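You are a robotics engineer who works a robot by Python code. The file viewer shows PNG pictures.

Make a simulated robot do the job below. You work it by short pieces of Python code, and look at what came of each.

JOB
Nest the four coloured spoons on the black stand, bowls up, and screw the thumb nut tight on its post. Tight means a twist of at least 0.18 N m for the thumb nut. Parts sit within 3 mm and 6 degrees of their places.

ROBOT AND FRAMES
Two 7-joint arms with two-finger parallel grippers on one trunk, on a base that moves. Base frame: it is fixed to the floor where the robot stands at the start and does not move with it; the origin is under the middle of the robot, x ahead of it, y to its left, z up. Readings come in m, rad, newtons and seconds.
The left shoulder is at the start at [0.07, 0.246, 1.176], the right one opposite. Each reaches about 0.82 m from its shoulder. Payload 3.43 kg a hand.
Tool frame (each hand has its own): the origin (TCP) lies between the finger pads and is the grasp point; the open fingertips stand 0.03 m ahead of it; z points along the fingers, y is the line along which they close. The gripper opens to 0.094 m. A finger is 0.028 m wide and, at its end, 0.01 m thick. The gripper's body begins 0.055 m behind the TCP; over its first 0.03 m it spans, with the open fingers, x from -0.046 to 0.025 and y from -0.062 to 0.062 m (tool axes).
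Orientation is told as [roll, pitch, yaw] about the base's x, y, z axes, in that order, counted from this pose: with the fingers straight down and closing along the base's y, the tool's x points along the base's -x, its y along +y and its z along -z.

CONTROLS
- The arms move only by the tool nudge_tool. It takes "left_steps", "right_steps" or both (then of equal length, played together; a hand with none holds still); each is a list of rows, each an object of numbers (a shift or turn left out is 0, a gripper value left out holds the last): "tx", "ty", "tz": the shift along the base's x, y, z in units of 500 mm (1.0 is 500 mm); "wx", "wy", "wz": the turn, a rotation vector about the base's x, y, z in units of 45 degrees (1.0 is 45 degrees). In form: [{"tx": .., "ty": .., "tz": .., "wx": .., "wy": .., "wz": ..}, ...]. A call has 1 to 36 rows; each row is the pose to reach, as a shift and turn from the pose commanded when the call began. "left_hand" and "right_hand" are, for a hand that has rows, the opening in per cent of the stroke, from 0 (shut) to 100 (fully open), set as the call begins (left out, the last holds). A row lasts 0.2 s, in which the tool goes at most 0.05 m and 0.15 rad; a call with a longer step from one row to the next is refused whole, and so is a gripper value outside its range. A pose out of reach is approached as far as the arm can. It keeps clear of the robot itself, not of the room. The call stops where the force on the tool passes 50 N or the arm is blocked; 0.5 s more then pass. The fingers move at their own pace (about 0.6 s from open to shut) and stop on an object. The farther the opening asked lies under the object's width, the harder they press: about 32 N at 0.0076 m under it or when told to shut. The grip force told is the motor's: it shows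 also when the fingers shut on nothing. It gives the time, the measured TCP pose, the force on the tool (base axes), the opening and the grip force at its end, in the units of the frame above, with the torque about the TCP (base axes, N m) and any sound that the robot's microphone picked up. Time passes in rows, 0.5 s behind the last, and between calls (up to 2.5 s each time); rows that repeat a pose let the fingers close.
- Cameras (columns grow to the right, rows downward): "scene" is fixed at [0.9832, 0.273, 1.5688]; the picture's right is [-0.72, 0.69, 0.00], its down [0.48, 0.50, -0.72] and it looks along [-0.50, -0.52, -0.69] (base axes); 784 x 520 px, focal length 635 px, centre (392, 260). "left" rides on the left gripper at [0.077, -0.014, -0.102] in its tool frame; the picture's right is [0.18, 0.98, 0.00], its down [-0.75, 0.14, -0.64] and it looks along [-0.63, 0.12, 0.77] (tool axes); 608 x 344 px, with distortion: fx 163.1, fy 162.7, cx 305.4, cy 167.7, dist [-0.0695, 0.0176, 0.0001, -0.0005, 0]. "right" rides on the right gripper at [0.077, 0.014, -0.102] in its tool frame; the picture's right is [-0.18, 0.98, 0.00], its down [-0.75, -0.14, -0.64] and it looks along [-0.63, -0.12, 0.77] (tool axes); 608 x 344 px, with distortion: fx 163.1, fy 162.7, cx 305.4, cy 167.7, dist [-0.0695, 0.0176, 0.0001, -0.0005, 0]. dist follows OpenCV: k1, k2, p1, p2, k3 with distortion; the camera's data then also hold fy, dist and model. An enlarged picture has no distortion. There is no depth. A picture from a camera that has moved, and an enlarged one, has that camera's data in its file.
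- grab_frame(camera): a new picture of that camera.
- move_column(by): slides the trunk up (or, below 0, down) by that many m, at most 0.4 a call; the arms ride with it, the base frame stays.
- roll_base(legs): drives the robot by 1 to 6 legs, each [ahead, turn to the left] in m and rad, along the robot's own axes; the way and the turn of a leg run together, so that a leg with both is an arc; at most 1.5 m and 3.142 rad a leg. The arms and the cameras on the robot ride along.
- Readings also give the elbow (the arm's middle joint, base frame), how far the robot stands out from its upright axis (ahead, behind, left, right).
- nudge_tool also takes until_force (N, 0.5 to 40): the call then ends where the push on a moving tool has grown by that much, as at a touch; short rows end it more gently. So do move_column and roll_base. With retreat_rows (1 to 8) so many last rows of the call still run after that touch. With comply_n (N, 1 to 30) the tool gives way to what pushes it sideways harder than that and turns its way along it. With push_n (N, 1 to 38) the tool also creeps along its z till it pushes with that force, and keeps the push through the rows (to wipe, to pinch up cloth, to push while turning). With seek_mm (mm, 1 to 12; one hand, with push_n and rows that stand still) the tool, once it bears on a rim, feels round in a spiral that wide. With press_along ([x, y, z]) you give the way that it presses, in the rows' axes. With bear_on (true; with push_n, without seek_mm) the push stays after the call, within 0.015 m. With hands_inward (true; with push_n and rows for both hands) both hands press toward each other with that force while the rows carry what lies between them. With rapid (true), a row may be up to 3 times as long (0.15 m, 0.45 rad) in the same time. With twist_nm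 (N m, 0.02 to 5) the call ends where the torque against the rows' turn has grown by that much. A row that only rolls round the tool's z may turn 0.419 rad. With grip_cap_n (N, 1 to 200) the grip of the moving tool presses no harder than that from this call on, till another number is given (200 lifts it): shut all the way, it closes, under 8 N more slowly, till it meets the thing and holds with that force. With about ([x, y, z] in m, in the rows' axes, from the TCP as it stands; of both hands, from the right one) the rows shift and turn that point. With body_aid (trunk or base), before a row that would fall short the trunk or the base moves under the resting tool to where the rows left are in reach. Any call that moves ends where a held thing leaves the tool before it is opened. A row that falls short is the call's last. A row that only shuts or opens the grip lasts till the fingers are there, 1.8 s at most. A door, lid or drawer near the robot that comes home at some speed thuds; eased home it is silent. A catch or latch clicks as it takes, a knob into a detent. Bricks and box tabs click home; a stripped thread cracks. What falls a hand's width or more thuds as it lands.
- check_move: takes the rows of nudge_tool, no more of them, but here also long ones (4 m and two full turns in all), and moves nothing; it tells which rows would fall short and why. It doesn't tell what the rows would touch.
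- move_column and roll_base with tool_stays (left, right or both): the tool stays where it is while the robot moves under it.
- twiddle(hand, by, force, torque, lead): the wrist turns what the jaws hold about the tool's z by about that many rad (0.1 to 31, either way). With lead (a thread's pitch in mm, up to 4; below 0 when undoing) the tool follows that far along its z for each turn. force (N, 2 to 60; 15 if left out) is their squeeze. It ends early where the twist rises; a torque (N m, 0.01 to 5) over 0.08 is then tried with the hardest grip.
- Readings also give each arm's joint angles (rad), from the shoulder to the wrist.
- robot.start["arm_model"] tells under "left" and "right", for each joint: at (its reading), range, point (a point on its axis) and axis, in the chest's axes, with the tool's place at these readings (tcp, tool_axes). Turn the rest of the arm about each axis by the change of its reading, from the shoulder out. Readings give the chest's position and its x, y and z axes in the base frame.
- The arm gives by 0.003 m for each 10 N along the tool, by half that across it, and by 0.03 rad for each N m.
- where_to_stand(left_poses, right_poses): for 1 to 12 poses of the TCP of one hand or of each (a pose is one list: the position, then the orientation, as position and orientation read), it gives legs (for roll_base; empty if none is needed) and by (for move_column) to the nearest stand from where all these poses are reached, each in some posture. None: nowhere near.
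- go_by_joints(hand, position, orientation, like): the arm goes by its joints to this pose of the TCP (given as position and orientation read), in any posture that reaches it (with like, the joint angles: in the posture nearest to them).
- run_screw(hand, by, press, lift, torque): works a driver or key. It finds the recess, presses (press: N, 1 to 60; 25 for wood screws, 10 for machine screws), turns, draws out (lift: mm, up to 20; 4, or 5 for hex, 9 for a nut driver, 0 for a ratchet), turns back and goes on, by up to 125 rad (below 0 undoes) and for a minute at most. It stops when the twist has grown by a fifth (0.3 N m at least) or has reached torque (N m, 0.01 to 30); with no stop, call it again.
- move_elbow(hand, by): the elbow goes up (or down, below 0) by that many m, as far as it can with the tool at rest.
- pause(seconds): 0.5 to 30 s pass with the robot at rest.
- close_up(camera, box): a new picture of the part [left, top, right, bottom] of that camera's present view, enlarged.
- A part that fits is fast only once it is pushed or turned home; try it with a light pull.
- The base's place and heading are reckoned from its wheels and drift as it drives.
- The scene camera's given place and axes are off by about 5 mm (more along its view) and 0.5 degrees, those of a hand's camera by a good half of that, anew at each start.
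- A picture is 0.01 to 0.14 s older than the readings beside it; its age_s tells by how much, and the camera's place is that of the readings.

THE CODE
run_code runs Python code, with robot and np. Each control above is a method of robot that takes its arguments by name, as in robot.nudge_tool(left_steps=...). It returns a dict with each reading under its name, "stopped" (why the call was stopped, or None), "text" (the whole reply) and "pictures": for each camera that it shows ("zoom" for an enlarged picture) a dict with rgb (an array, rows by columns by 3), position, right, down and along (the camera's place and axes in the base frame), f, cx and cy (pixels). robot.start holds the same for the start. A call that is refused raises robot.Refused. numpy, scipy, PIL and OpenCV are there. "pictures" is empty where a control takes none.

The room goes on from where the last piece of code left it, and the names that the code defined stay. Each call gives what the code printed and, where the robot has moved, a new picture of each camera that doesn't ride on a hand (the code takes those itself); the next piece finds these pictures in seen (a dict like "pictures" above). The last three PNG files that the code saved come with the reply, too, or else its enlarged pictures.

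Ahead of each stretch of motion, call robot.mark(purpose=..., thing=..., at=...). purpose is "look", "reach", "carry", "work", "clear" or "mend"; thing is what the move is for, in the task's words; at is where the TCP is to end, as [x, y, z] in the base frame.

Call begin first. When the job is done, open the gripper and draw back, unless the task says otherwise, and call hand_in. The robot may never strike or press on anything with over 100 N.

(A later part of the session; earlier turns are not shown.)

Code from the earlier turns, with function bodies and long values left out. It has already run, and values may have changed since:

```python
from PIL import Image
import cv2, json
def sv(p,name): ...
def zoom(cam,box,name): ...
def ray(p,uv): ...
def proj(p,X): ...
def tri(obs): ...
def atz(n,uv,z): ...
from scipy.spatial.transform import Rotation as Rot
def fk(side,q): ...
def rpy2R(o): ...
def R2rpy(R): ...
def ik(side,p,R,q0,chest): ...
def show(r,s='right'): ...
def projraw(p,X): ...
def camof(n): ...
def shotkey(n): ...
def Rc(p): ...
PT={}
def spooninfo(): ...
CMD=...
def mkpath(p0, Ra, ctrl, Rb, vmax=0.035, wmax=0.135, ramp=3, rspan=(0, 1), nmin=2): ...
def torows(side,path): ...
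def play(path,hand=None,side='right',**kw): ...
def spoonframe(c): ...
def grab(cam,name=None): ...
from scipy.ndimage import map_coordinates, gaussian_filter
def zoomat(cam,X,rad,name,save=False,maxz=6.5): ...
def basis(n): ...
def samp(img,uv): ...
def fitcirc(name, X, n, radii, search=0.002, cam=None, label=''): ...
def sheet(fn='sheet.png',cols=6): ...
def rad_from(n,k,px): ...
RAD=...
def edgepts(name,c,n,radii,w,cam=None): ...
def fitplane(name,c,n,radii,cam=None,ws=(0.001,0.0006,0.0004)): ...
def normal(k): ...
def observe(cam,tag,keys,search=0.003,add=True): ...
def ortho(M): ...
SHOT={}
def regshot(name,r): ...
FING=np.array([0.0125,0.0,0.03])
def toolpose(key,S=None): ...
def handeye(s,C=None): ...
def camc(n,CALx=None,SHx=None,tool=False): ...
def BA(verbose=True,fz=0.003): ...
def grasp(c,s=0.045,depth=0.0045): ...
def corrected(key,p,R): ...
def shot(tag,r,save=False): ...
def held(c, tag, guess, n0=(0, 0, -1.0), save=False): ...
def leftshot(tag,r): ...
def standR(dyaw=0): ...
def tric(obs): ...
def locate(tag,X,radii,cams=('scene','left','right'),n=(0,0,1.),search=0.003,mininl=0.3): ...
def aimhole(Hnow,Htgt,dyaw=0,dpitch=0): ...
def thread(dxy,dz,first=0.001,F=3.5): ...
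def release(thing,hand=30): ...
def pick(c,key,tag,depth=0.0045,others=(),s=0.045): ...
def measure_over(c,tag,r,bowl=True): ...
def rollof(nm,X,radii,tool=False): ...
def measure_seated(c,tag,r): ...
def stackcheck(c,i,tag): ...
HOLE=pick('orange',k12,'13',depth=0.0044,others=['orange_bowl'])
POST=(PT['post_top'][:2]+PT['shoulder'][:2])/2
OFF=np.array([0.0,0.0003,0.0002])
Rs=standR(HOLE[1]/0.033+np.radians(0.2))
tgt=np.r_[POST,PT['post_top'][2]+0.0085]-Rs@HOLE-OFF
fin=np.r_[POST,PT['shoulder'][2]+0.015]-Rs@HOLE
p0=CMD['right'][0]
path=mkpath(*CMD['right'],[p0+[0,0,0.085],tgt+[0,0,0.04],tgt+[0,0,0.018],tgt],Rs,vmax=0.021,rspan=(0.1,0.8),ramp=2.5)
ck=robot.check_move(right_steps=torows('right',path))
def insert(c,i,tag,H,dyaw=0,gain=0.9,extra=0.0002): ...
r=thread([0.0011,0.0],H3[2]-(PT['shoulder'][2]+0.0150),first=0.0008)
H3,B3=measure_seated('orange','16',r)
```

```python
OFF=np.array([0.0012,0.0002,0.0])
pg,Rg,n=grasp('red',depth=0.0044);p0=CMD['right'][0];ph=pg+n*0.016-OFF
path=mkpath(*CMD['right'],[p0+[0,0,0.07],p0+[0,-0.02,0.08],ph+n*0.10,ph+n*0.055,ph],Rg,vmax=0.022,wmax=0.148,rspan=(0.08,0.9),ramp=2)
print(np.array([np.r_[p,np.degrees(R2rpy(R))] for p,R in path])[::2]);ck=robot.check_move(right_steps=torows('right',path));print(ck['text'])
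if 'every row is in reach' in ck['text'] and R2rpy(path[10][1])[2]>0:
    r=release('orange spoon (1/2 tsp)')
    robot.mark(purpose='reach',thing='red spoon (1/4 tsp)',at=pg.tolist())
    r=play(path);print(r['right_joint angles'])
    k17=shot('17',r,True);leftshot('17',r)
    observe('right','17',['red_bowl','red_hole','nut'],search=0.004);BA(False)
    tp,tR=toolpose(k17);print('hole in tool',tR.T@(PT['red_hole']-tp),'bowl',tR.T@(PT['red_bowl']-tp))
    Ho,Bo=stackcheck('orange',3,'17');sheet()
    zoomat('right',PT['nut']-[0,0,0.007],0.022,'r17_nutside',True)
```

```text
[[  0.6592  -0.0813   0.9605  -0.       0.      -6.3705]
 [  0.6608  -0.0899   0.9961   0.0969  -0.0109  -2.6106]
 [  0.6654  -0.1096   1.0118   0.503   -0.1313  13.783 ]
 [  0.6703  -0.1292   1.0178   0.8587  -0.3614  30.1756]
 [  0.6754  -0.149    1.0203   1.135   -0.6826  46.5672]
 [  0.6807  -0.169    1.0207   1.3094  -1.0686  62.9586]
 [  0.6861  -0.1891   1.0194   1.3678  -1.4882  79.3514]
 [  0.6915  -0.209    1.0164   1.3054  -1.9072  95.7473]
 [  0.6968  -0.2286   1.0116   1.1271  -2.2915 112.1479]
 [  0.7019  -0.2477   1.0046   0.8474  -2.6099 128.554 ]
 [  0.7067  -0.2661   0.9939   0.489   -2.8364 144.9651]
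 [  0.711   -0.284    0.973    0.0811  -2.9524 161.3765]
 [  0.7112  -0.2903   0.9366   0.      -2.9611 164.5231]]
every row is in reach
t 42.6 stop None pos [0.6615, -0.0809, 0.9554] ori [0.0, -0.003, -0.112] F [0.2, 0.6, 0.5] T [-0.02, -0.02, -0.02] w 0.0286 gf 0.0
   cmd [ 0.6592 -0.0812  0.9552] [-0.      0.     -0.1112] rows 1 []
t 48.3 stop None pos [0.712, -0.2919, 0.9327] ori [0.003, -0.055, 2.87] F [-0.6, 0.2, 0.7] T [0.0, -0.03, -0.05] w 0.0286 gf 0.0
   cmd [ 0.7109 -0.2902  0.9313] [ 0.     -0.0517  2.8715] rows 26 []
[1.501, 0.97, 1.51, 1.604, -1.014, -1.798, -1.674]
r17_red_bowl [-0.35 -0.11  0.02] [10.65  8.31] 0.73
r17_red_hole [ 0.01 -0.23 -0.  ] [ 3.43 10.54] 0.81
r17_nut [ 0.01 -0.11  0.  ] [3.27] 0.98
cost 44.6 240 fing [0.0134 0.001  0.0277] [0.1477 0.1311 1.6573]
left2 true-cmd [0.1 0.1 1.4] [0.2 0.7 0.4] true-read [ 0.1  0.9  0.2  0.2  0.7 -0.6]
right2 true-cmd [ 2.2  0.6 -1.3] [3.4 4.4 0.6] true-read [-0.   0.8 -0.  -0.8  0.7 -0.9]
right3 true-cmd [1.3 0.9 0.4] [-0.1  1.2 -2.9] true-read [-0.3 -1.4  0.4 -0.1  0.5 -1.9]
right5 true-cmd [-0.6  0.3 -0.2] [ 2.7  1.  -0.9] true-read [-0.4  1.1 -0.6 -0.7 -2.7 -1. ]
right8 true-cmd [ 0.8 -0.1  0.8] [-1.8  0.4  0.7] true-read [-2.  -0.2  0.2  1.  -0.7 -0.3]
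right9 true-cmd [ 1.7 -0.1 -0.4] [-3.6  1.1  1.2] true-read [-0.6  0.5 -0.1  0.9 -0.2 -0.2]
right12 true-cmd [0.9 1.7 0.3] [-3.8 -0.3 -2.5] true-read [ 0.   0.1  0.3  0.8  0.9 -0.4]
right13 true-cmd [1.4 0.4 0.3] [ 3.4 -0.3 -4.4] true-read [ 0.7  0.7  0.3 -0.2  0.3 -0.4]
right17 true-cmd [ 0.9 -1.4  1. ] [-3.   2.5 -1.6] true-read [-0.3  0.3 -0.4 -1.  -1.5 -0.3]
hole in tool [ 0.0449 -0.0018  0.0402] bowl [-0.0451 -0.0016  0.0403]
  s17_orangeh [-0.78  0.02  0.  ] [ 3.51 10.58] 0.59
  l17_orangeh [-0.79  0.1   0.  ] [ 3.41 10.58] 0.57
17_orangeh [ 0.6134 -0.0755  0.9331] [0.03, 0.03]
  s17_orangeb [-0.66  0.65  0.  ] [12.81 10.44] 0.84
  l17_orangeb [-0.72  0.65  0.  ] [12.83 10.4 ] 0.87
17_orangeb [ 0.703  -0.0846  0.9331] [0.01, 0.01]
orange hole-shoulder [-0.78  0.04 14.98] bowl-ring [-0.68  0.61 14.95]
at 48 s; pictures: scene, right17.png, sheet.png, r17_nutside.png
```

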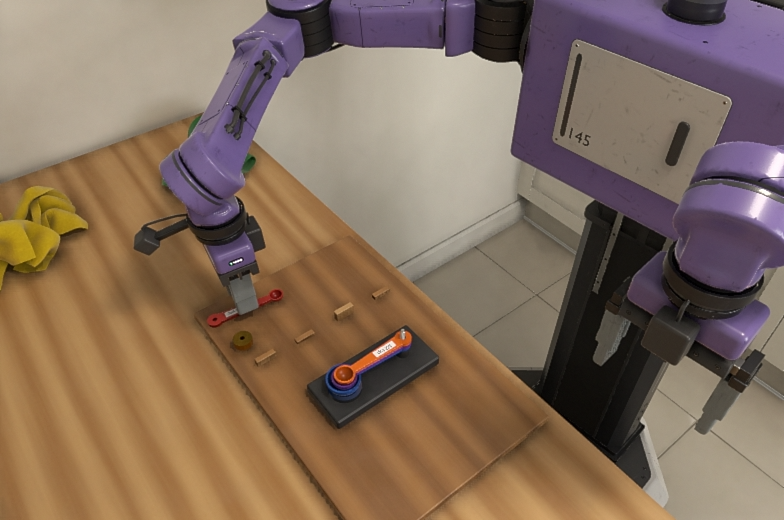

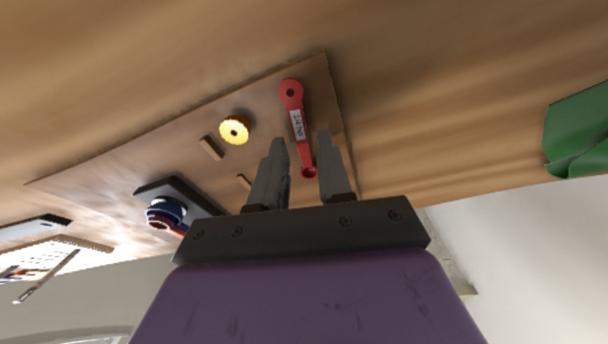

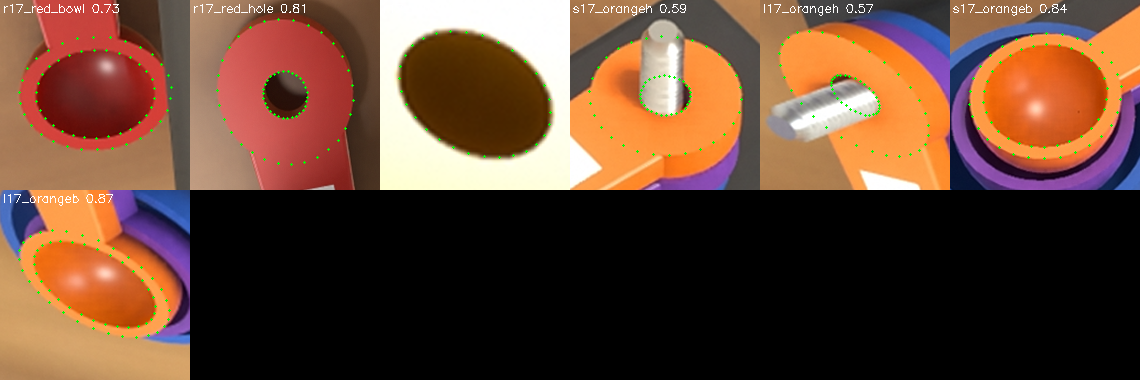

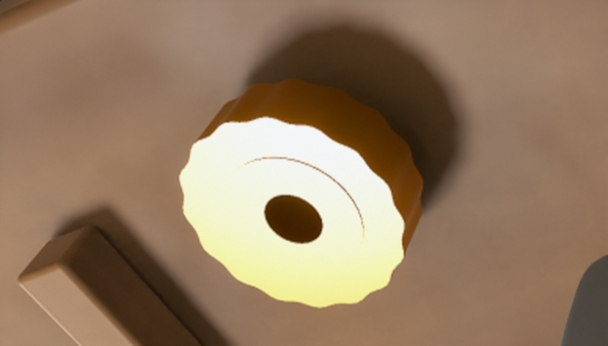

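```python
def corrected(key,p,R,mean=np.array([0.001,0.0003,0.0]),g=0.5):
    tp,tR=toolpose(key);cp,cR=SHOT[key]['cmd'];return p-(g*(tp-cp)+(1-g)*mean),Rot.from_rotvec(g*Rot.from_matrix(cR@tR.T).as_rotvec()).as_matrix()@R
HOLE=pick('red',k17,'18',depth=0.0045,others=['red_bowl','nut'])
if HOLE is not None: rollof('r18c_held',HOLE,RAD['red_hole'],True)
```

```text
t 49.6 stop None pos [0.7104, -0.2894, 0.9153] ori [0.005, -0.052, 2.868] F [0.0, 0.3, -0.7] T [0.01, -0.01, -0.01] w 0.0286 gf 0.1
   cmd [ 0.7103 -0.2893  0.9148] [-0.0018 -0.0512  2.8721] rows 4 []
r18_red_hole [-1.06 -0.27  0.05] [ 3.44 10.56] 0.76
r18_red_bowl [-1.3  -0.19  0.06] [10.65  8.31] 0.62
r18_nut [-1.07 -0.14  0.  ] [3.28] 0.97
cost 46.4 252 fing [0.0134 0.001  0.0276] [0.1474 0.1309 1.6494]
left2 true-cmd [0.1 0.1 1.4] [0.2 0.7 0.4] true-read [ 0.1  0.9  0.2  0.2  0.7 -0.6]
right2 true-cmd [ 2.1  0.6 -1.3] [3.4 4.4 0.5] true-read [-0.1  0.7 -0.  -0.8  0.7 -1. ]
right3 true-cmd [1.3 0.9 0.4] [-0.1  1.2 -2.9] true-read [-0.3 -1.4  0.4 -0.2  0.5 -2. ]
right5 true-cmd [-0.6  0.3 -0.2] [ 2.7  1.  -1. ] true-read [-0.4  1.  -0.6 -0.7 -2.7 -1.1]
right8 true-cmd [ 0.7 -0.1  0.8] [-1.8  0.5  0.7] true-read [-2.1 -0.3  0.2  1.  -0.6 -0.3]
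right9 true-cmd [ 1.6 -0.2 -0.4] [-3.6  1.1  1.2] true-read [-0.7  0.4 -0.   0.9 -0.2 -0.2]
right12 true-cmd [0.9 1.6 0.3] [-3.9 -0.3 -2.5] true-read [ 0.   0.   0.3  0.8  0.9 -0.4]
right13 true-cmd [1.4 0.3 0.3] [ 3.4 -0.3 -4.4] true-read [ 0.7  0.6  0.3 -0.2  0.3 -0.5]
right17 true-cmd [ 0.7 -1.5  1. ] [-3.   2.7 -1.8] true-read [-0.4  0.2 -0.3 -1.  -1.3 -0.5]
right18 true-cmd [0.9 0.1 0.2] [-4.9  2.  -4.3] true-read [ 0.8  0.2 -0.3  1.4 -0.6 -0.5]
hole in tool [0.045  0.0005 0.0228] bowl [-0.0451  0.0008  0.0228] depth 0.004772375490234501
t 50.4 stop None pos [0.7105, -0.2895, 0.9157] ori [-0.003, -0.05, 2.875] F [0.2, -0.2, -1.1] T [0.03, 0.01, 0.01] w 0.0125 gf 21.9
   cmd [ 0.7103 -0.2893  0.9148] [-0.0018 -0.0512  2.8721] rows 1 []
held hole [ 0.045  -0.0001  0.0228] [ 3.423  10.5024] 0.78 by size [ 0.0449 -0.0002  0.0234]
r18c_held pitch 1.0 roll(n.y) -1.5 [ 3.4223 10.5104] 0.8
at 50 s; pictures: scene, r18c_all.png, sheet.png
```

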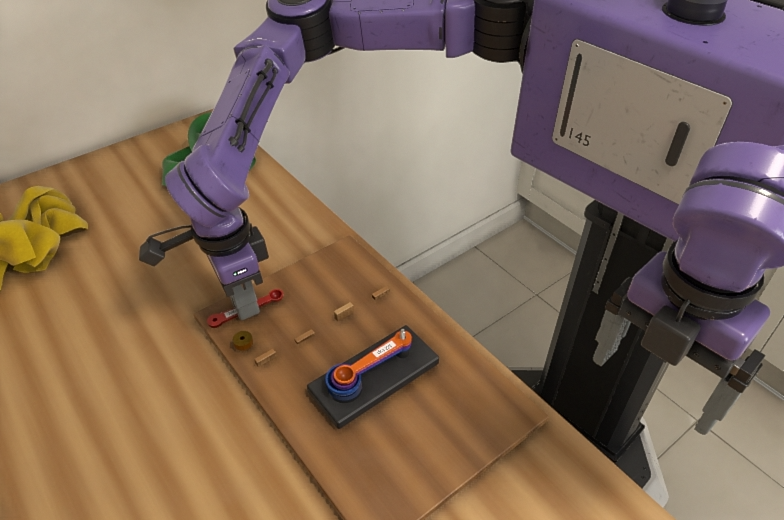

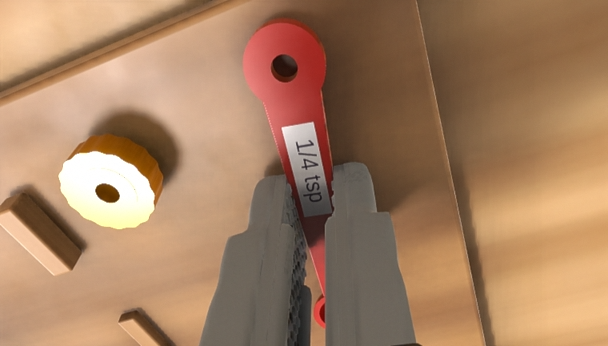

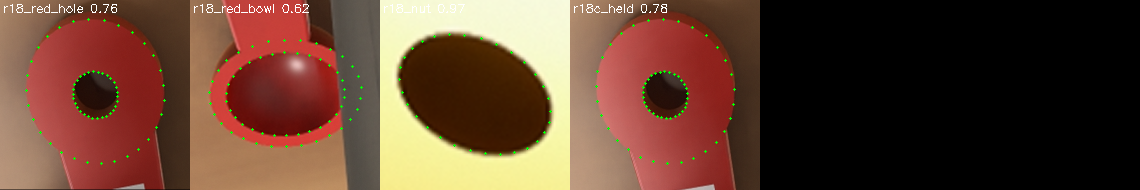

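```python
POST=(PT['post_top'][:2]+PT['shoulder'][:2])/2;OFF=np.array([0.0002,0.0007,0.0004])
Rs=standR(HOLE[1]/0.033+np.radians(0.4));tgt=np.r_[POST,PT['post_top'][2]+0.0085]-Rs@HOLE-OFF;fin=np.r_[POST,PT['shoulder'][2]+0.020]-Rs@HOLE
p0=CMD['right'][0];path=mkpath(*CMD['right'],[p0+[0,0,0.075],p0+[0,0.02,0.10],tgt+[0,0,0.055],tgt+[0,0,0.03],tgt],Rs,vmax=0.018,wmax=0.148,rspan=(0.07,0.85),ramp=2)
print(np.array([np.r_[p+R@HOLE,p+R@(HOLE-[0.09,0,0]),np.degrees(R2rpy(R))[2]] for p,R in path])[::2]);ck=robot.check_move(right_steps=torows('right',path));print(ck['text'])
if 'every row is in reach' in ck['text'] and R2rpy(path[12][1])[2]>0:
    robot.mark(purpose='carry',thing='red spoon (1/4 tsp)',at=fin.tolist())
    r=play(path);print(r['right_joint angles']);H3,B3=measure_over('red','19',r)
    rollof('s19_b',B3,RAD['red_bowl']);rollof('l19_h',H3,RAD['red_hole'])
```

```text
[[  0.7526  -0.3008   0.8941   0.6659  -0.2768   0.8987 164.5618]
 [  0.7518  -0.2978   0.9247   0.6656  -0.2722   0.9293 163.4176]
 [  0.744   -0.2926   0.9512   0.6673  -0.2459   0.9557 148.6627]
 [  0.7319  -0.2853   0.9644   0.6718  -0.2185   0.9686 131.9923]
 [  0.717   -0.2745   0.9732   0.6785  -0.1933   0.9769 115.3267]
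 [  0.7002  -0.2599   0.9797   0.6866  -0.1709   0.9828  98.6665]
 [  0.6826  -0.2411   0.9845   0.6951  -0.152    0.987   82.0114]
 [  0.6653  -0.2182   0.9879   0.7028  -0.1364   0.9898  65.36  ]
 [  0.6495  -0.1917   0.9901   0.7089  -0.1241   0.9913  48.7104]
 [  0.6359  -0.1621   0.9907   0.7122  -0.1144   0.9914  32.061 ]
 [  0.6254  -0.1302   0.9894   0.7122  -0.1063   0.9897  15.4106]
 [  0.6179  -0.0955   0.9837   0.7079  -0.0975   0.9837  -1.2408]
 [  0.614   -0.0764   0.9602   0.7035  -0.0857   0.9602  -5.9714]]
every row is in reach
t 56.1 stop None pos [0.6605, -0.0809, 0.9799] ori [-0.001, 0.0, -0.103] F [0.0, 0.0, -0.5] T [-0.04, 0.01, 0.0] w 0.0124 gf 21.6
   cmd [ 0.6588 -0.0809  0.9787] [ 0.      0.     -0.1042] rows 26 []
[2.039, 0.457, 1.019, 1.766, -0.794, -1.408, 1.625]
held hole [ 0.045  -0.0001  0.0228] [ 3.4365 10.524 ] 0.76 by size [ 0.0449 -0.0001  0.0231]
  s19_h [0.9  0.59 0.  ] [ 3.37 10.44] 0.71
  l19_h [1.23 0.66 0.  ] [ 3.38 10.38] 0.77
19_h [ 0.6153 -0.0748  0.9565] [0.08, 0.08]
hole - post top [1.1168 0.8246 8.7359] hole - cmd-based [1.2969 1.5141 0.6359]
  s19_b [0.13 0.11 0.  ] [10.56  8.24] 0.76
  l19_b [0.14 0.42 0.  ] [10.35  8.13] 0.65
19_b [ 0.705  -0.0839  0.9564] [0.12, 0.12]
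v [89.701  -9.1379 -0.0209] heading -5.8167181035851 bowl-ring [ 1.2929  1.3358 47.9734]
s19_b pitch 0.0 roll(n.y) -1.0 [10.6206  8.2872] 0.79
l19_h pitch 0.1 roll(n.y) -1.1 [ 3.3994 10.5149] 0.8
at 56 s; pictures: scene, r19_held.png, sheet.png
```

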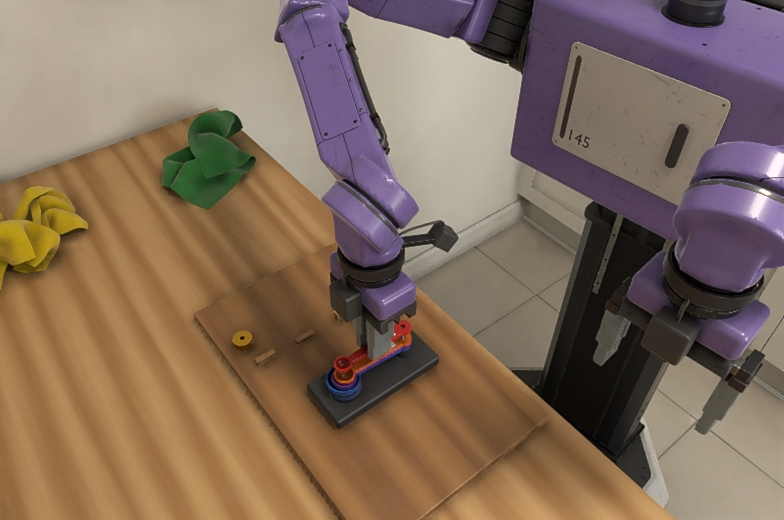

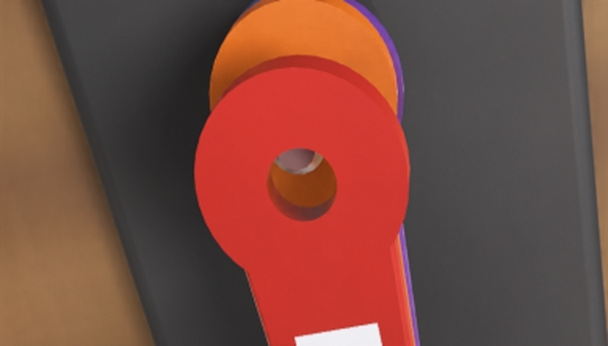

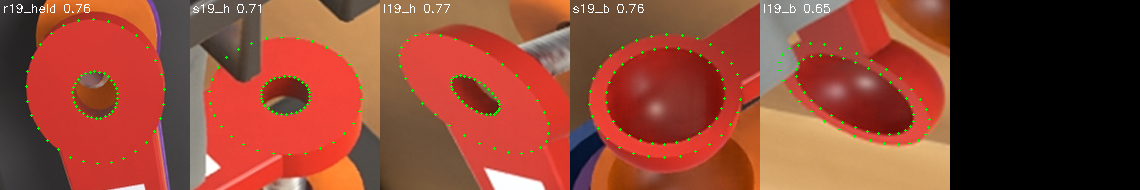

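```python
H3,B3=insert('red',4,'20',H3,0.0,gain=0.55,extra=0.0001)
```

```text
t 56.9 stop None pos [0.659, -0.0805, 0.9728] ori [-0.001, 0.002, -0.101] F [0.6, 0.1, 0.6] T [0.01, -0.04, 0.02] w 0.0124 gf 21.0
   cmd [ 0.6581 -0.0814  0.9739] [ 0.      0.     -0.1042] rows 2 []
held hole [ 0.045  -0.0001  0.0228] [ 3.4236 10.5199] 0.66 by size [ 0.0449 -0.0002  0.0232]
  s20_h [-0.29 -0.66  0.  ] [ 3.36 10.43] 0.71
  l20_h [-0.62 -0.36  0.  ] [ 3.36 10.35] 0.77
20_h [ 0.6142 -0.076   0.9514] [0.05, 0.05]
hole - post top [ 0.0586 -0.4159  3.6821]
t 58.4 stop None pos [0.6586, -0.0813, 0.9607] ori [-0.001, 0.002, -0.101] F [0.3, 0.3, 0.1] T [0.01, 0.01, 0.0] w 0.0124 gf 21.5
   cmd [ 0.6581 -0.081   0.9608] [ 0.      0.     -0.1042] rows 5 []
held hole [ 0.045  -0.0001  0.0228] [ 3.5009 10.5204] 0.43 by size [ 0.0449 -0.0002  0.0232]
  s20s_h [0.35 0.13 0.  ] [ 3.21 10.36] 0.4
  l20s_h [ 1.12 -0.14  0.  ] [ 3.23 10.42] 0.43
20s_h [ 0.6141 -0.0759  0.9387] [0.02, 0.02]
  s20s_b [0.84 0.25 0.  ] [10.57  8.26] 0.75
  l20s_b [1.45 0.13 0.  ] [10.39  8.13] 0.62
20s_b [ 0.7039 -0.0853  0.9384] [0.04, 0.04]
hole-shoulder [-0.08   -0.3442 20.4575]
bowl-ring [ 0.2272  0.0021 20.2265]
at 58 s; pictures: scene, r20s_held.png, sheet.png, l20s_all.png
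```

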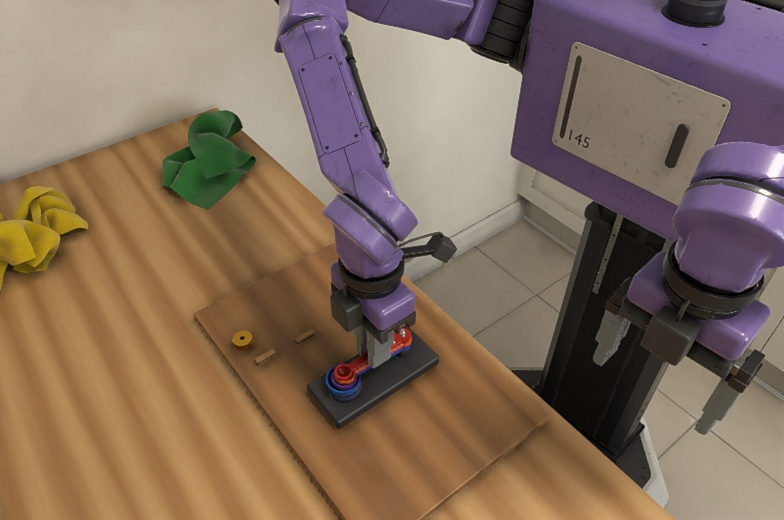

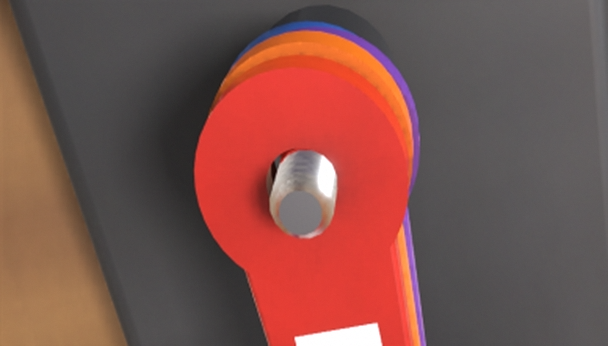

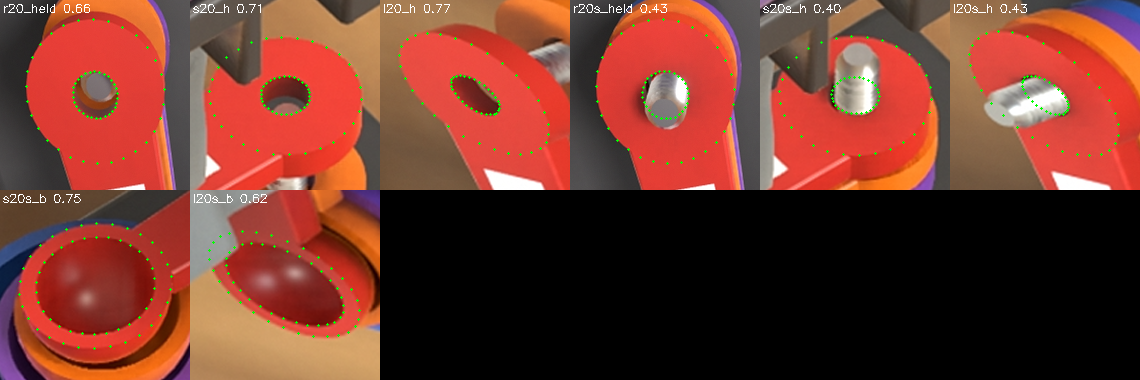

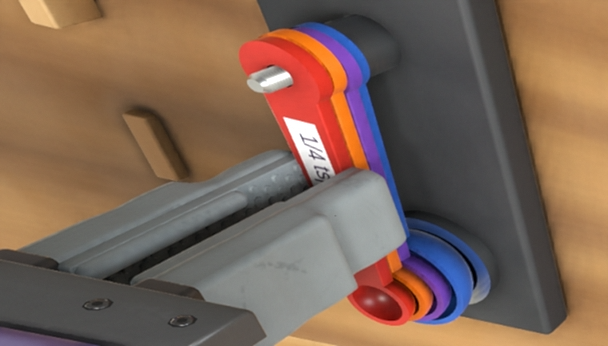

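```python
def outline(nm,X,cam=None,r0=0.0115,r1=0.0145,ax=None):
    p=cam or camc(nm);img=gaussian_filter(np.sqrt(p['rgb'].astype(float)),(0.7,0.7,0));th=np.linspace(0,2*np.pi,360,endpoint=False);E=np.c_[np.cos(th),np.sin(th),0*th];t=np.linspace(r0,r1,61)
    Q=X+E[:,None]*t[None,:,None];dd=(samp(img,proj(p,Q-E[:,None]*0.00015))-samp(img,proj(p,Q+E[:,None]*0.00015)))[...,1];return th,t[dd.argmax(1)]
th,rr=outline('r17_nutside',PT['nut']);F=np.fft.rfft(rr)/360;kk=np.argmax(np.abs(F[6:40]))+6;print('lobes',kk,'r',rr.min(),rr.mean(),rr.max(),'phase of a lobe (deg)',np.degrees(-np.angle(F[kk])/kk),'ecc',np.abs(F[1])*2)
LOBE=-np.angle(F[kk])/kk;NL=kk
ims=[]
for nm in ['r17_nutside','s_red']:
    p=camc(nm);im=p['rgb'].astype(np.uint8).copy()
    for dz,col in [(0,(0,255,0)),(0.010,(255,0,0)),(0.012,(0,0,255)),(0.0155,(255,255,255))]:
        for q in proj(p,PT['nut']+np.c_[np.cos(th[::6]),np.sin(th[::6]),0*th[::6]]*rr.mean()-[0,0,dz]): cv2.circle(im,(int(q[0]),int(q[1])),0,col,-1)
    c=proj(p,PT['nut']-[0,0,0.007]).astype(int);h=160 if nm[0]=='r' else 90;ims.append(cv2.resize(im[c[1]-h:c[1]+h,c[0]-h:c[0]+h],(560,560),interpolation=cv2.INTER_CUBIC))
Image.fromarray(np.hstack(ims)).save('nutfit.png');print(PT['nut'],PT['red_bowl'][2]-0.0106)
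```

```text
lobes 16 r 0.0123 0.0127825 0.013300000000000001 phase of a lobe (deg) -7.009760286030776 ecc 0.00024347435361067555
[ 0.7482 -0.2408  0.8997] 0.883960715189337
at 58 s; pictures: nutfit.png
```

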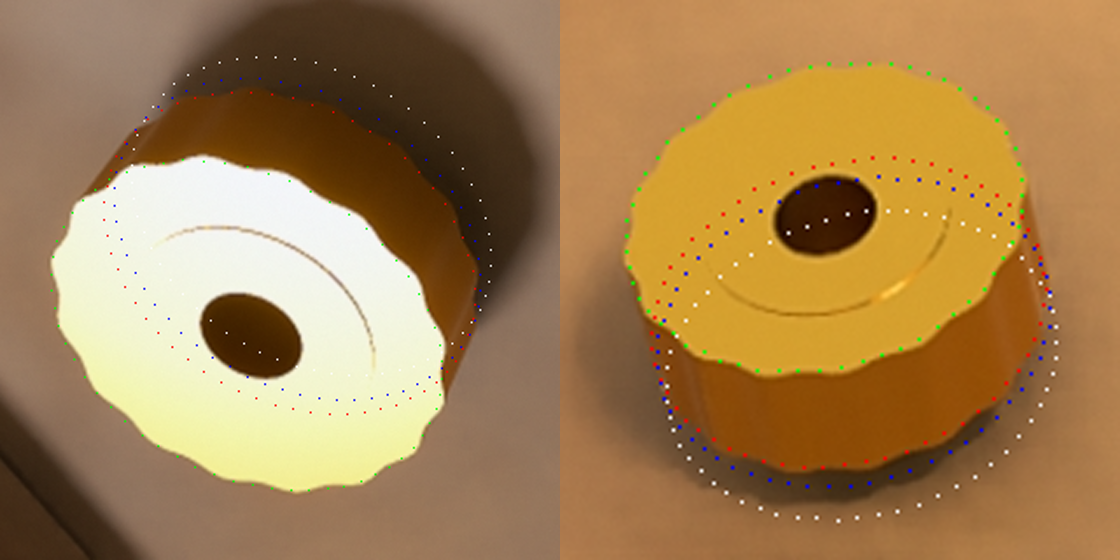

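```python
def atzc(n,uv,z):
    o,d=ray(camc(n),uv);return o+d*(z-o[2])/d[2]
print('block foot',atzc('s_blue',(203,347),0.884),atzc('s_blue',(188,328),0.884),'top',atzc('s_blue',(183,301),0.892),atzc('s_blue',(287,245),0.892))
OFF=np.array([0.0009,0.0002,0.0003])
Rg=rpy2R([0,0,np.radians(71.75)]);pg=PT['nut']+[0,0,FING[2]-0.0105];n=np.array([0,0,1.]);p0=CMD['right'][0];ph=pg+n*0.022-OFF
path=mkpath(*CMD['right'],[p0+[0,0,0.06],ph+n*0.09,ph+n*0.045,ph],Rg,vmax=0.024,wmax=0.148,rspan=(0.1,0.9),ramp=2)
print(np.array([np.r_[p,np.degrees(R2rpy(R))] for p,R in path]));ck=robot.check_move(right_steps=torows('right',path));print(ck['text'])
if 'every row is in reach' in ck['text']:
    r=release('red spoon (1/4 tsp)',hand=42)
    robot.mark(purpose='reach',thing='thumb nut',at=pg.tolist())
    r=play(path);print(r['right_joint angles'])
    k21=shot('21',r,True);leftshot('21',r)
    Hr,Br=stackcheck('red',4,'21')
    observe('right','21',['nut'],search=0.004);BA(False)
    tp,tR=toolpose(k21);print('nut in tool',tR.T@(PT['nut']-tp));sheet()
    zoomat('scene',[PT['post_top'],PT['ring']],0.025,'s21_stack',True)
```

```text
block foot [ 0.7554 -0.1987  0.884 ] [ 0.7548 -0.2056  0.884 ] top [ 0.7537 -0.207   0.892 ] [ 0.7265 -0.2035  0.892 ]
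[[ 0.6584 -0.0816  0.9665  0.      0.     -5.9714]
 [ 0.6625 -0.0888  0.9811  0.      0.     -5.9714]
 [ 0.6715 -0.1051  0.9938  0.      0.     -3.8179]
 [ 0.6819 -0.1236  1.0016 -0.      0.      1.4473]
 [ 0.6927 -0.1431  1.0061  0.      0.      8.6869]
 [ 0.7027 -0.1611  1.0078  0.      0.     16.6995]
 [ 0.7115 -0.1768  1.0074  0.      0.     24.7122]
 [ 0.7193 -0.1908  1.0055  0.      0.     32.7249]
 [ 0.7262 -0.2033  1.0021  0.      0.     40.7376]
 [ 0.7325 -0.2145  0.9972  0.      0.     48.7502]
 [ 0.738  -0.2244  0.9903  0.      0.     56.7629]
 [ 0.7429 -0.2331  0.98    0.      0.     64.7756]
 [ 0.7466 -0.2398  0.9611  0.      0.     71.472 ]
 [ 0.7473 -0.241   0.9441  0.      0.     71.75  ]
 [ 0.7473 -0.241   0.9384  0.      0.     71.75  ]]
every row is in reach
t 59.0 stop None pos [0.6587, -0.0812, 0.9605] ori [-0.001, 0.003, -0.102] F [-0.3, 0.1, -0.7] T [0.0, 0.03, -0.01] w 0.0396 gf 0.0
   cmd [ 0.6581 -0.081   0.9608] [ 0.      0.     -0.1042] rows 1 []
t 62.5 stop None pos [0.75, -0.2412, 0.9405] ori [0.001, -0.001, 1.255] F [0.7, -0.1, 0.1] T [0.0, -0.01, 0.03] w 0.0396 gf 0.0
   cmd [ 0.7473 -0.241   0.9384] [0.     0.     1.2523] rows 15 []
[1.707, 0.763, 1.246, 1.475, -0.963, -1.618, -0.087]
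  s21_redh [-0.05 -0.57  0.  ] [ 3.39 10.54] 0.53
  l21_redh [-0.2  -0.71  0.  ] [ 3.24 10.49] 0.46
21_redh [ 0.614  -0.0763  0.9381] [0.07, 0.07]
  s21_redb [0.21 0.08 0.  ] [10.65  8.29] 0.85
  l21_redb [ 0.06 -0.14  0.  ] [10.57  8.28] 0.85
21_redb [ 0.7038 -0.0854  0.9381] [0.1, 0.1]
red hole-shoulder [-0.16 -0.7  19.91] bowl-ring [ 0.11 -0.08 19.92]
r21_nut [0.7  0.28 0.  ] [3.32] 1.0
cost 48.9 260 fing [0.0134 0.001  0.0276] [0.1474 0.1308 1.646 ]
left2 true-cmd [0.1 0.1 1.4] [0.2 0.7 0.4] true-read [ 0.1  0.9  0.2  0.2  0.7 -0.6]
right2 true-cmd [ 2.1  0.6 -1.3] [3.4 4.3 0.5] true-read [-0.   0.8  0.  -0.8  0.7 -1. ]
right3 true-cmd [1.3 0.9 0.5] [-0.1  1.2 -2.9] true-read [-0.3 -1.4  0.4 -0.2  0.5 -2. ]
right5 true-cmd [-0.6  0.3 -0.2] [ 2.7  1.  -1. ] true-read [-0.4  1.1 -0.6 -0.7 -2.7 -1.1]
right8 true-cmd [ 0.7 -0.1  0.9] [-1.8  0.5  0.7] true-read [-2.1 -0.2  0.2  1.  -0.6 -0.3]
right9 true-cmd [ 1.6 -0.2 -0.3] [-3.6  1.1  1.2] true-read [-0.7  0.5 -0.   0.9 -0.2 -0.1]
right12 true-cmd [0.9 1.6 0.3] [-3.9 -0.3 -2.5] true-read [ 0.   0.1  0.3  0.8  0.9 -0.4]
right13 true-cmd [1.4 0.4 0.3] [ 3.4 -0.3 -4.4] true-read [ 0.7  0.7  0.3 -0.2  0.3 -0.5]
right17 true-cmd [ 0.8 -1.4  1.1] [-3.   2.7 -1.8] true-read [-0.4  0.3 -0.3 -1.  -1.3 -0.5]
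right18 true-cmd [1.  0.1 0.3] [-4.9  2.  -4.3] true-read [ 0.9  0.3 -0.3  1.4 -0.6 -0.5]
right21 true-cmd [2.4 0.1 1.2] [0.  2.1 1.5] true-read [-0.4  0.3 -0.9 -1.2  1.5 -1.3]
nut in tool [0.0003 0.0013 0.04  ]
at 62 s; pictures: scene, right21.png, sheet.png, s21_stack.png
```

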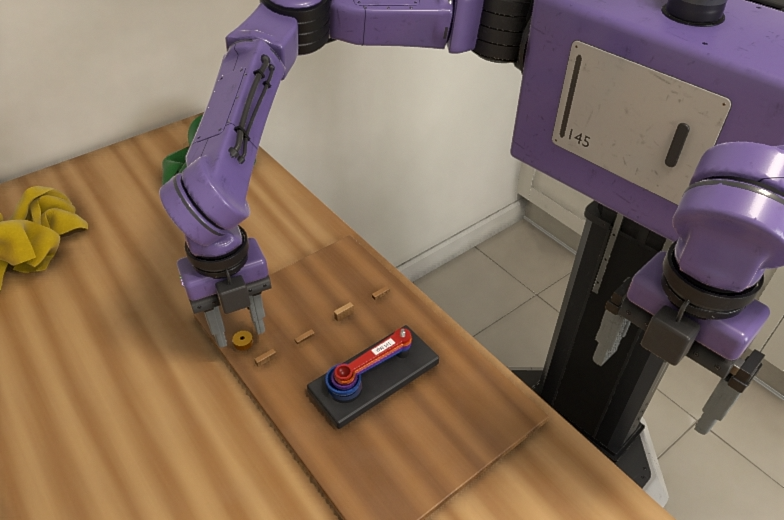

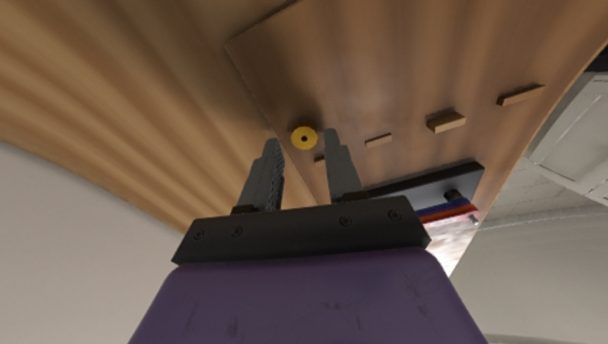

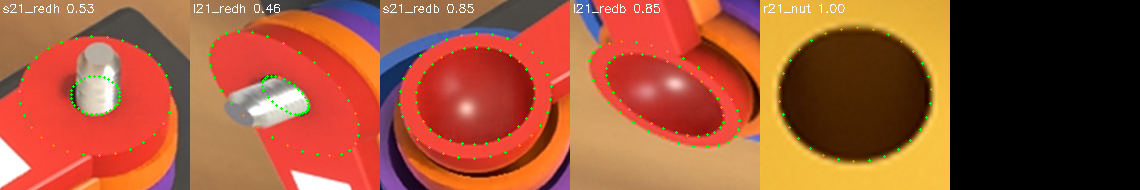

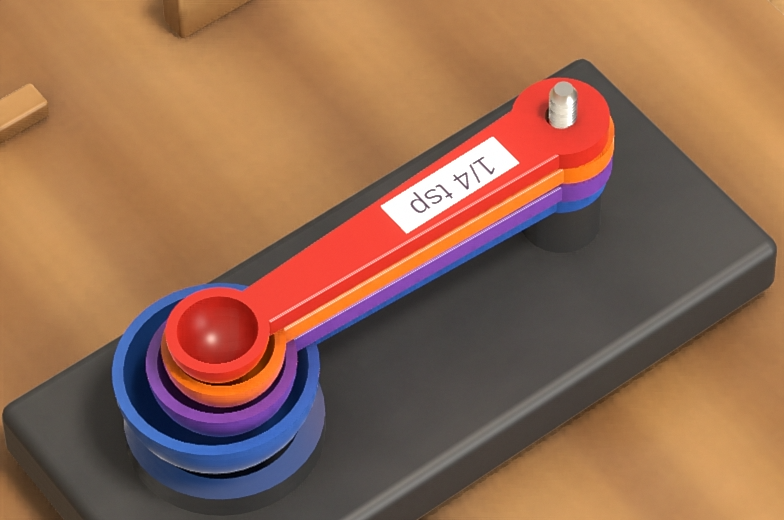

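```python
pg=PT['nut']+[0,0,FING[2]-0.0105];pc,Rcmd=corrected(k21,pg,Rg)
r=play(mkpath(*CMD['right'],[pc+n*0.008,pc],Rcmd,vmax=0.011,ramp=1.5))
k22=shot('22',r);observe('right','22',['nut'],search=0.003);BA(False);tp,tR=toolpose(k22);NT=tR.T@(PT['nut']-tp);print('nut in tool',NT)
def heldnut(tag,guess,save=True):
    nm='r'+tag+'_held';tp,tR=toolpose(shotkey('right'+tag));zoomat('right',tp+tR@guess,0.02,nm,save);ct=camc(nm,tool=True)
    uv,cc,rr,inl=fitcirc(nm,guess,[0,0,-1],[0.00329],0.003,cam=ct);print('nut hole in tool',cc,rr*1000,inl);return nm,uv,cc
if abs(NT[0])<0.0012 and abs(NT[1])<0.002:
    r=play([tuple(CMD['right'])],hand=0,grip_cap_n=25);k23=shot('23',r);leftshot('23',r);hn=heldnut('23',NT*[1,0,1]);NT=hn[2]
sheet()
```

```text
t 63.6 stop None pos [0.7496, -0.2402, 0.918] ori [0.001, -0.001, 1.255] F [0.0, -0.6, -0.4] T [0.04, 0.02, 0.0] w 0.0396 gf 0.0
   cmd [ 0.7465 -0.241   0.9162] [-0.001  -0.0003  1.2515] rows 4 []
r22_nut [1.7  1.09 0.  ] [3.34] 0.99
cost 52.5 268 fing [0.0134 0.001  0.0276] [0.1474 0.1307 1.6441]
left2 true-cmd [0.1 0.1 1.4] [0.2 0.7 0.4] true-read [ 0.1  0.9  0.2  0.2  0.7 -0.6]
right2 true-cmd [ 2.2  0.6 -1.3] [3.4 4.3 0.5] true-read [-0.   0.8  0.  -0.8  0.7 -1. ]
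right3 true-cmd [1.3 0.9 0.5] [-0.1  1.2 -2.9] true-read [-0.3 -1.4  0.4 -0.2  0.5 -2. ]
right5 true-cmd [-0.6  0.3 -0.2] [ 2.7  1.  -1. ] true-read [-0.4  1.  -0.6 -0.7 -2.7 -1.1]
right8 true-cmd [ 0.7 -0.1  0.9] [-1.8  0.5  0.7] true-read [-2.  -0.3  0.2  1.  -0.6 -0.3]
right9 true-cmd [ 1.6 -0.2 -0.3] [-3.6  1.1  1.2] true-read [-0.6  0.5 -0.   0.9 -0.2 -0.1]
right12 true-cmd [0.9 1.6 0.3] [-3.9 -0.3 -2.5] true-read [ 0.   0.1  0.3  0.8  0.9 -0.4]
right13 true-cmd [1.4 0.4 0.3] [ 3.4 -0.3 -4.4] true-read [ 0.8  0.6  0.3 -0.2  0.3 -0.5]
right17 true-cmd [ 0.8 -1.4  1.1] [-3.   2.7 -1.8] true-read [-0.3  0.3 -0.3 -1.  -1.3 -0.5]
right18 true-cmd [1.  0.1 0.3] [-4.9  2.  -4.3] true-read [ 0.9  0.2 -0.3  1.4 -0.6 -0.5]
right21 true-cmd [2.4 0.1 1.2] [0.  2.1 1.5] true-read [-0.3  0.3 -0.9 -1.3  1.4 -1.3]
right22 true-cmd [1.9 0.6 0.4] [1.  1.9 3. ] true-read [-1.2 -0.2 -1.4 -0.3  0.2 -0.5]
nut in tool [0.0004 0.0001 0.0169]
t 64.7 stop None pos [0.7497, -0.2404, 0.9175] ori [0.001, -0.001, 1.255] F [0.2, -0.6, -0.3] T [0.0, 0.03, 0.04] w 0.0242 gf 25.0
   cmd [ 0.7465 -0.241   0.9162] [-0.001  -0.0003  1.2515] rows 1 []
nut hole in tool [-0.0002 -0.0001  0.0169] [3.3258] 0.9555555555555556
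at 65 s; pictures: scene, r23_held.png, sheet.png
```

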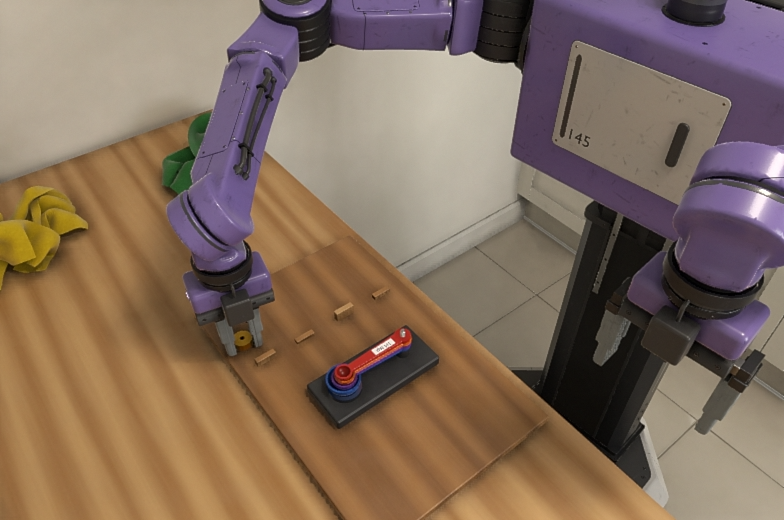

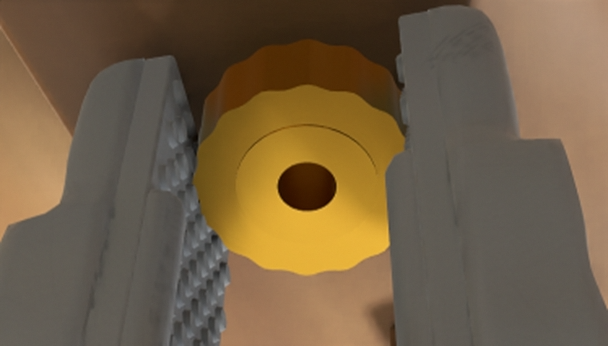

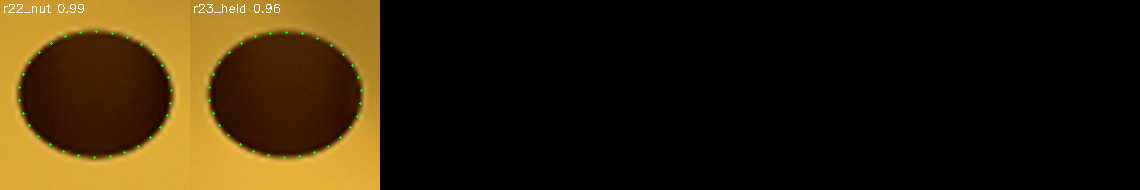

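```python
POST=(PT['post_top'][:2]+PT['shoulder'][:2])/2;OFF=np.array([0.0007,0.0009,0.0004]);NH=0.0157
Rn=rpy2R([0,0,np.radians(80)]);tgt=np.r_[POST,PT['post_top'][2]+NH+0.004]-Rn@NT-OFF;fin=np.r_[POST,PT['post_top'][2]+NH-0.002]-Rn@NT
p0=CMD['right'][0];path=mkpath(*CMD['right'],[p0+[0,0,0.09],tgt+[0,0,0.05],tgt+[0,0,0.022],tgt],Rn,vmax=0.028,rspan=(0.1,0.8),ramp=3)
print(np.array([np.r_[p+R@(NT+[0,0,NH]),np.degrees(R2rpy(R))[2]] for p,R in path]));ck=robot.check_move(right_steps=torows('right',path));print(ck['text'])
def nutworld(tag,r,cams=('scene','left')):
    shot(tag,r);leftshot(tag,r);hn=heldnut(tag,NT,False);X=np.array(r['right_position'])+rpy2R(r['right_orientation'])@hn[2]
    N=locate(tag+'_n',X,[0.00329],cams,search=0.004,mininl=0.5)
    if N is not None: print('nut bottom - post top',(N-np.r_[POST,PT['post_top'][2]+NH])*1000,'true-cmd',(N-CMD['right'][0]-CMD['right'][1]@hn[2])*1000)
    zoomat('left',[X,PT['shoulder']],0.02,'l'+tag+'_all',True);zoomat('scene',[X,PT['shoulder'],PT['ring']],0.02,'s'+tag+'_all',True);sheet();return N
if 'every row is in reach' in ck['text']:
    robot.mark(purpose='carry',thing='thumb nut',at=fin.tolist())
    r=play(path);print(r['text']);N3=nutworld('24',r)
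```

```text
[[ 0.7466 -0.2407  0.888  71.7078]
 [ 0.7448 -0.2385  0.901  71.7078]
 [ 0.7377 -0.2298  0.9201 71.7191]
 [ 0.7253 -0.2144  0.938  72.0586]
 [ 0.7109 -0.1966  0.9517 72.7406]
 [ 0.6954 -0.1775  0.9621 73.6643]
 [ 0.6793 -0.1577  0.9699 74.7836]
 [ 0.6628 -0.1374  0.9753 76.0792]
 [ 0.6461 -0.1168  0.9779 77.5403]
 [ 0.6293 -0.0961  0.9765 79.1126]
 [ 0.6167 -0.0804  0.9678 80.    ]
 [ 0.6135 -0.0766  0.9557 80.    ]
 [ 0.6135 -0.0765  0.9513 80.    ]]
every row is in reach
t 67.8 stop None pos [0.6133, -0.0772, 0.984] ori [0.0, -0.001, 1.395] F [0.1, -0.2, 0.4] T [0.02, -0.02, 0.02] w 0.0242 gf 24.9
   cmd [ 0.6133 -0.0766  0.9839] [0.     0.     1.3963] rows 13 []
clock: 67.8
left_position: [0.5605, 0.1989, 1.086]
left_orientation: [0.0, 0.0, 0.002]
left_contact_force: [0.0, 0.5, 0.2]
left_torque: [0.02, 0.05, -0.02]
left_width: 0.0941
left_gripper_force: 0.1
left_joint angles: [2.782, 0.801, 0.609, 2.234, -0.496, -1.471, 1.351]
left_elbow: [0.349, 0.4444, 1.3692]
right_position: [0.6133, -0.0772, 0.984]
right_orientation: [0.0, -0.001, 1.395]
right_contact_force: [0.1, -0.2, 0.4]
right_torque: [0.02, -0.02, 0.02]
right_width: 0.0242
right_gripper_force: 24.9
right_joint angles: [1.873, 0.597, 1.251, 1.951, -0.908, -1.607, 0.375]
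right_elbow: [0.4943, -0.3844, 1.2408]
right joints allow a turn about the tool's z of: [3.84, -4.014]
trunk travel left (down, up): [-0.756, 0.084]
robot x, y, heading: [0.1816, -0.0034, 0.003]
stands out: [0.489, 0.272, 0.519, 0.455]
chest position: [0.1806, 0.0009, 1.1765]
chest axes: [[1.0, 0.0008, -0.0001], [-0.0008, 1.0, 0.0], [0.0001, 0.0, 1.0]]
nut hole in tool [-0.0002 -0.0001  0.0169] [3.3315] 0.9888888888888889
  s24_n [-0.83 -1.53  0.  ] [3.26] 0.6
  l24_n [ 0.59 -1.83  0.  ] [3.25] 0.72
24_n [ 0.6134 -0.0777  0.9682] [0.14, 0.14]
nut bottom - post top [-0.7462 -2.1426  4.7855] true-cmd [-0.057  -1.263   1.1855]
at 68 s; pictures: scene, l24_all.png, s24_all.png, sheet.png
```

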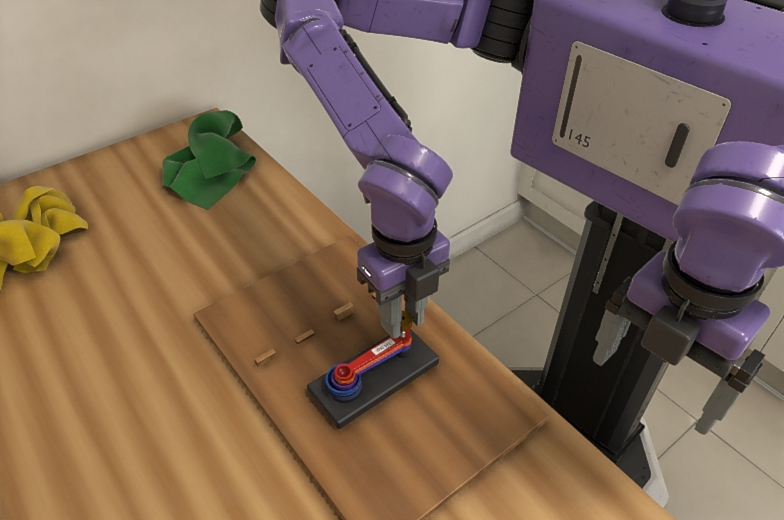

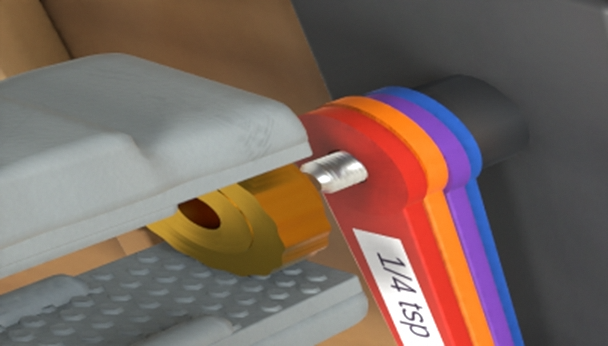

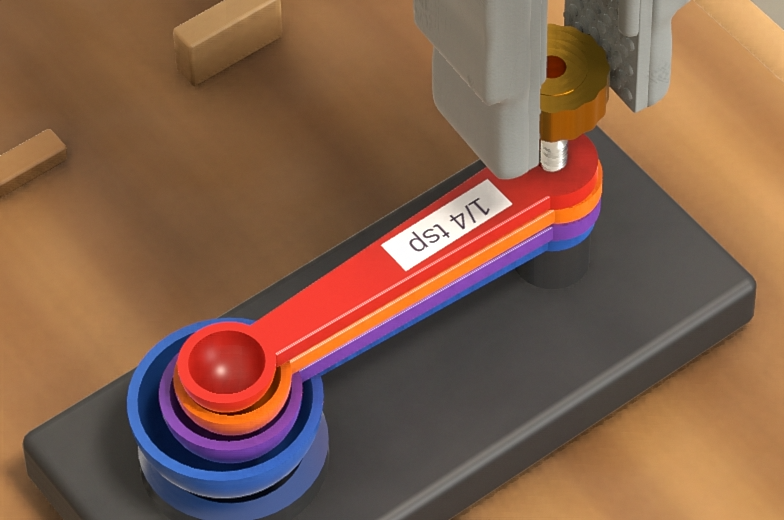

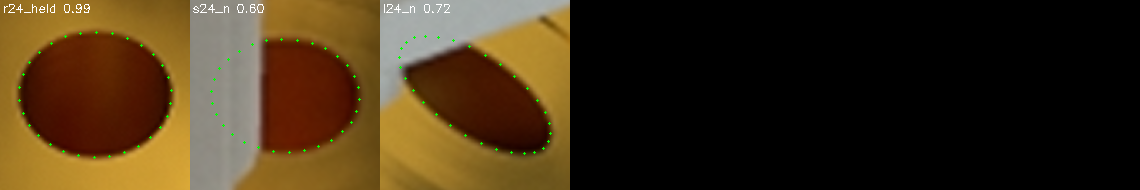

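```python
p0,R=CMD['right']
r=play([(p0+[0.0005,0.0016,-0.0018],R),(p0+[0.0005,0.0016,-0.0040],R)])
N3=nutworld('25',r)
```

```text
t 68.6 stop None pos [0.6162, -0.0767, 0.9798] ori [0.0, -0.001, 1.395] F [-0.4, 1.0, -0.1] T [0.04, -0.01, -0.03] w 0.0242 gf 25.4
   cmd [ 0.6138 -0.075   0.9799] [0.     0.     1.3963] rows 2 []
nut hole in tool [-0.0002 -0.0001  0.0169] [3.3284] 0.9777777777777777
  s25_n [-2.26 -0.28  0.  ] [3.27] 0.59
  l25_n [-0.29 -1.22  0.  ] [3.23] 0.67
25_n [ 0.6151 -0.0758  0.9645] [0.0, 0.0]
nut bottom - post top [ 0.9472 -0.2333  1.1287] true-cmd [ 1.1357 -0.954   1.5287]
at 69 s; pictures: scene, l25_all.png, s25_all.png, sheet.png
```

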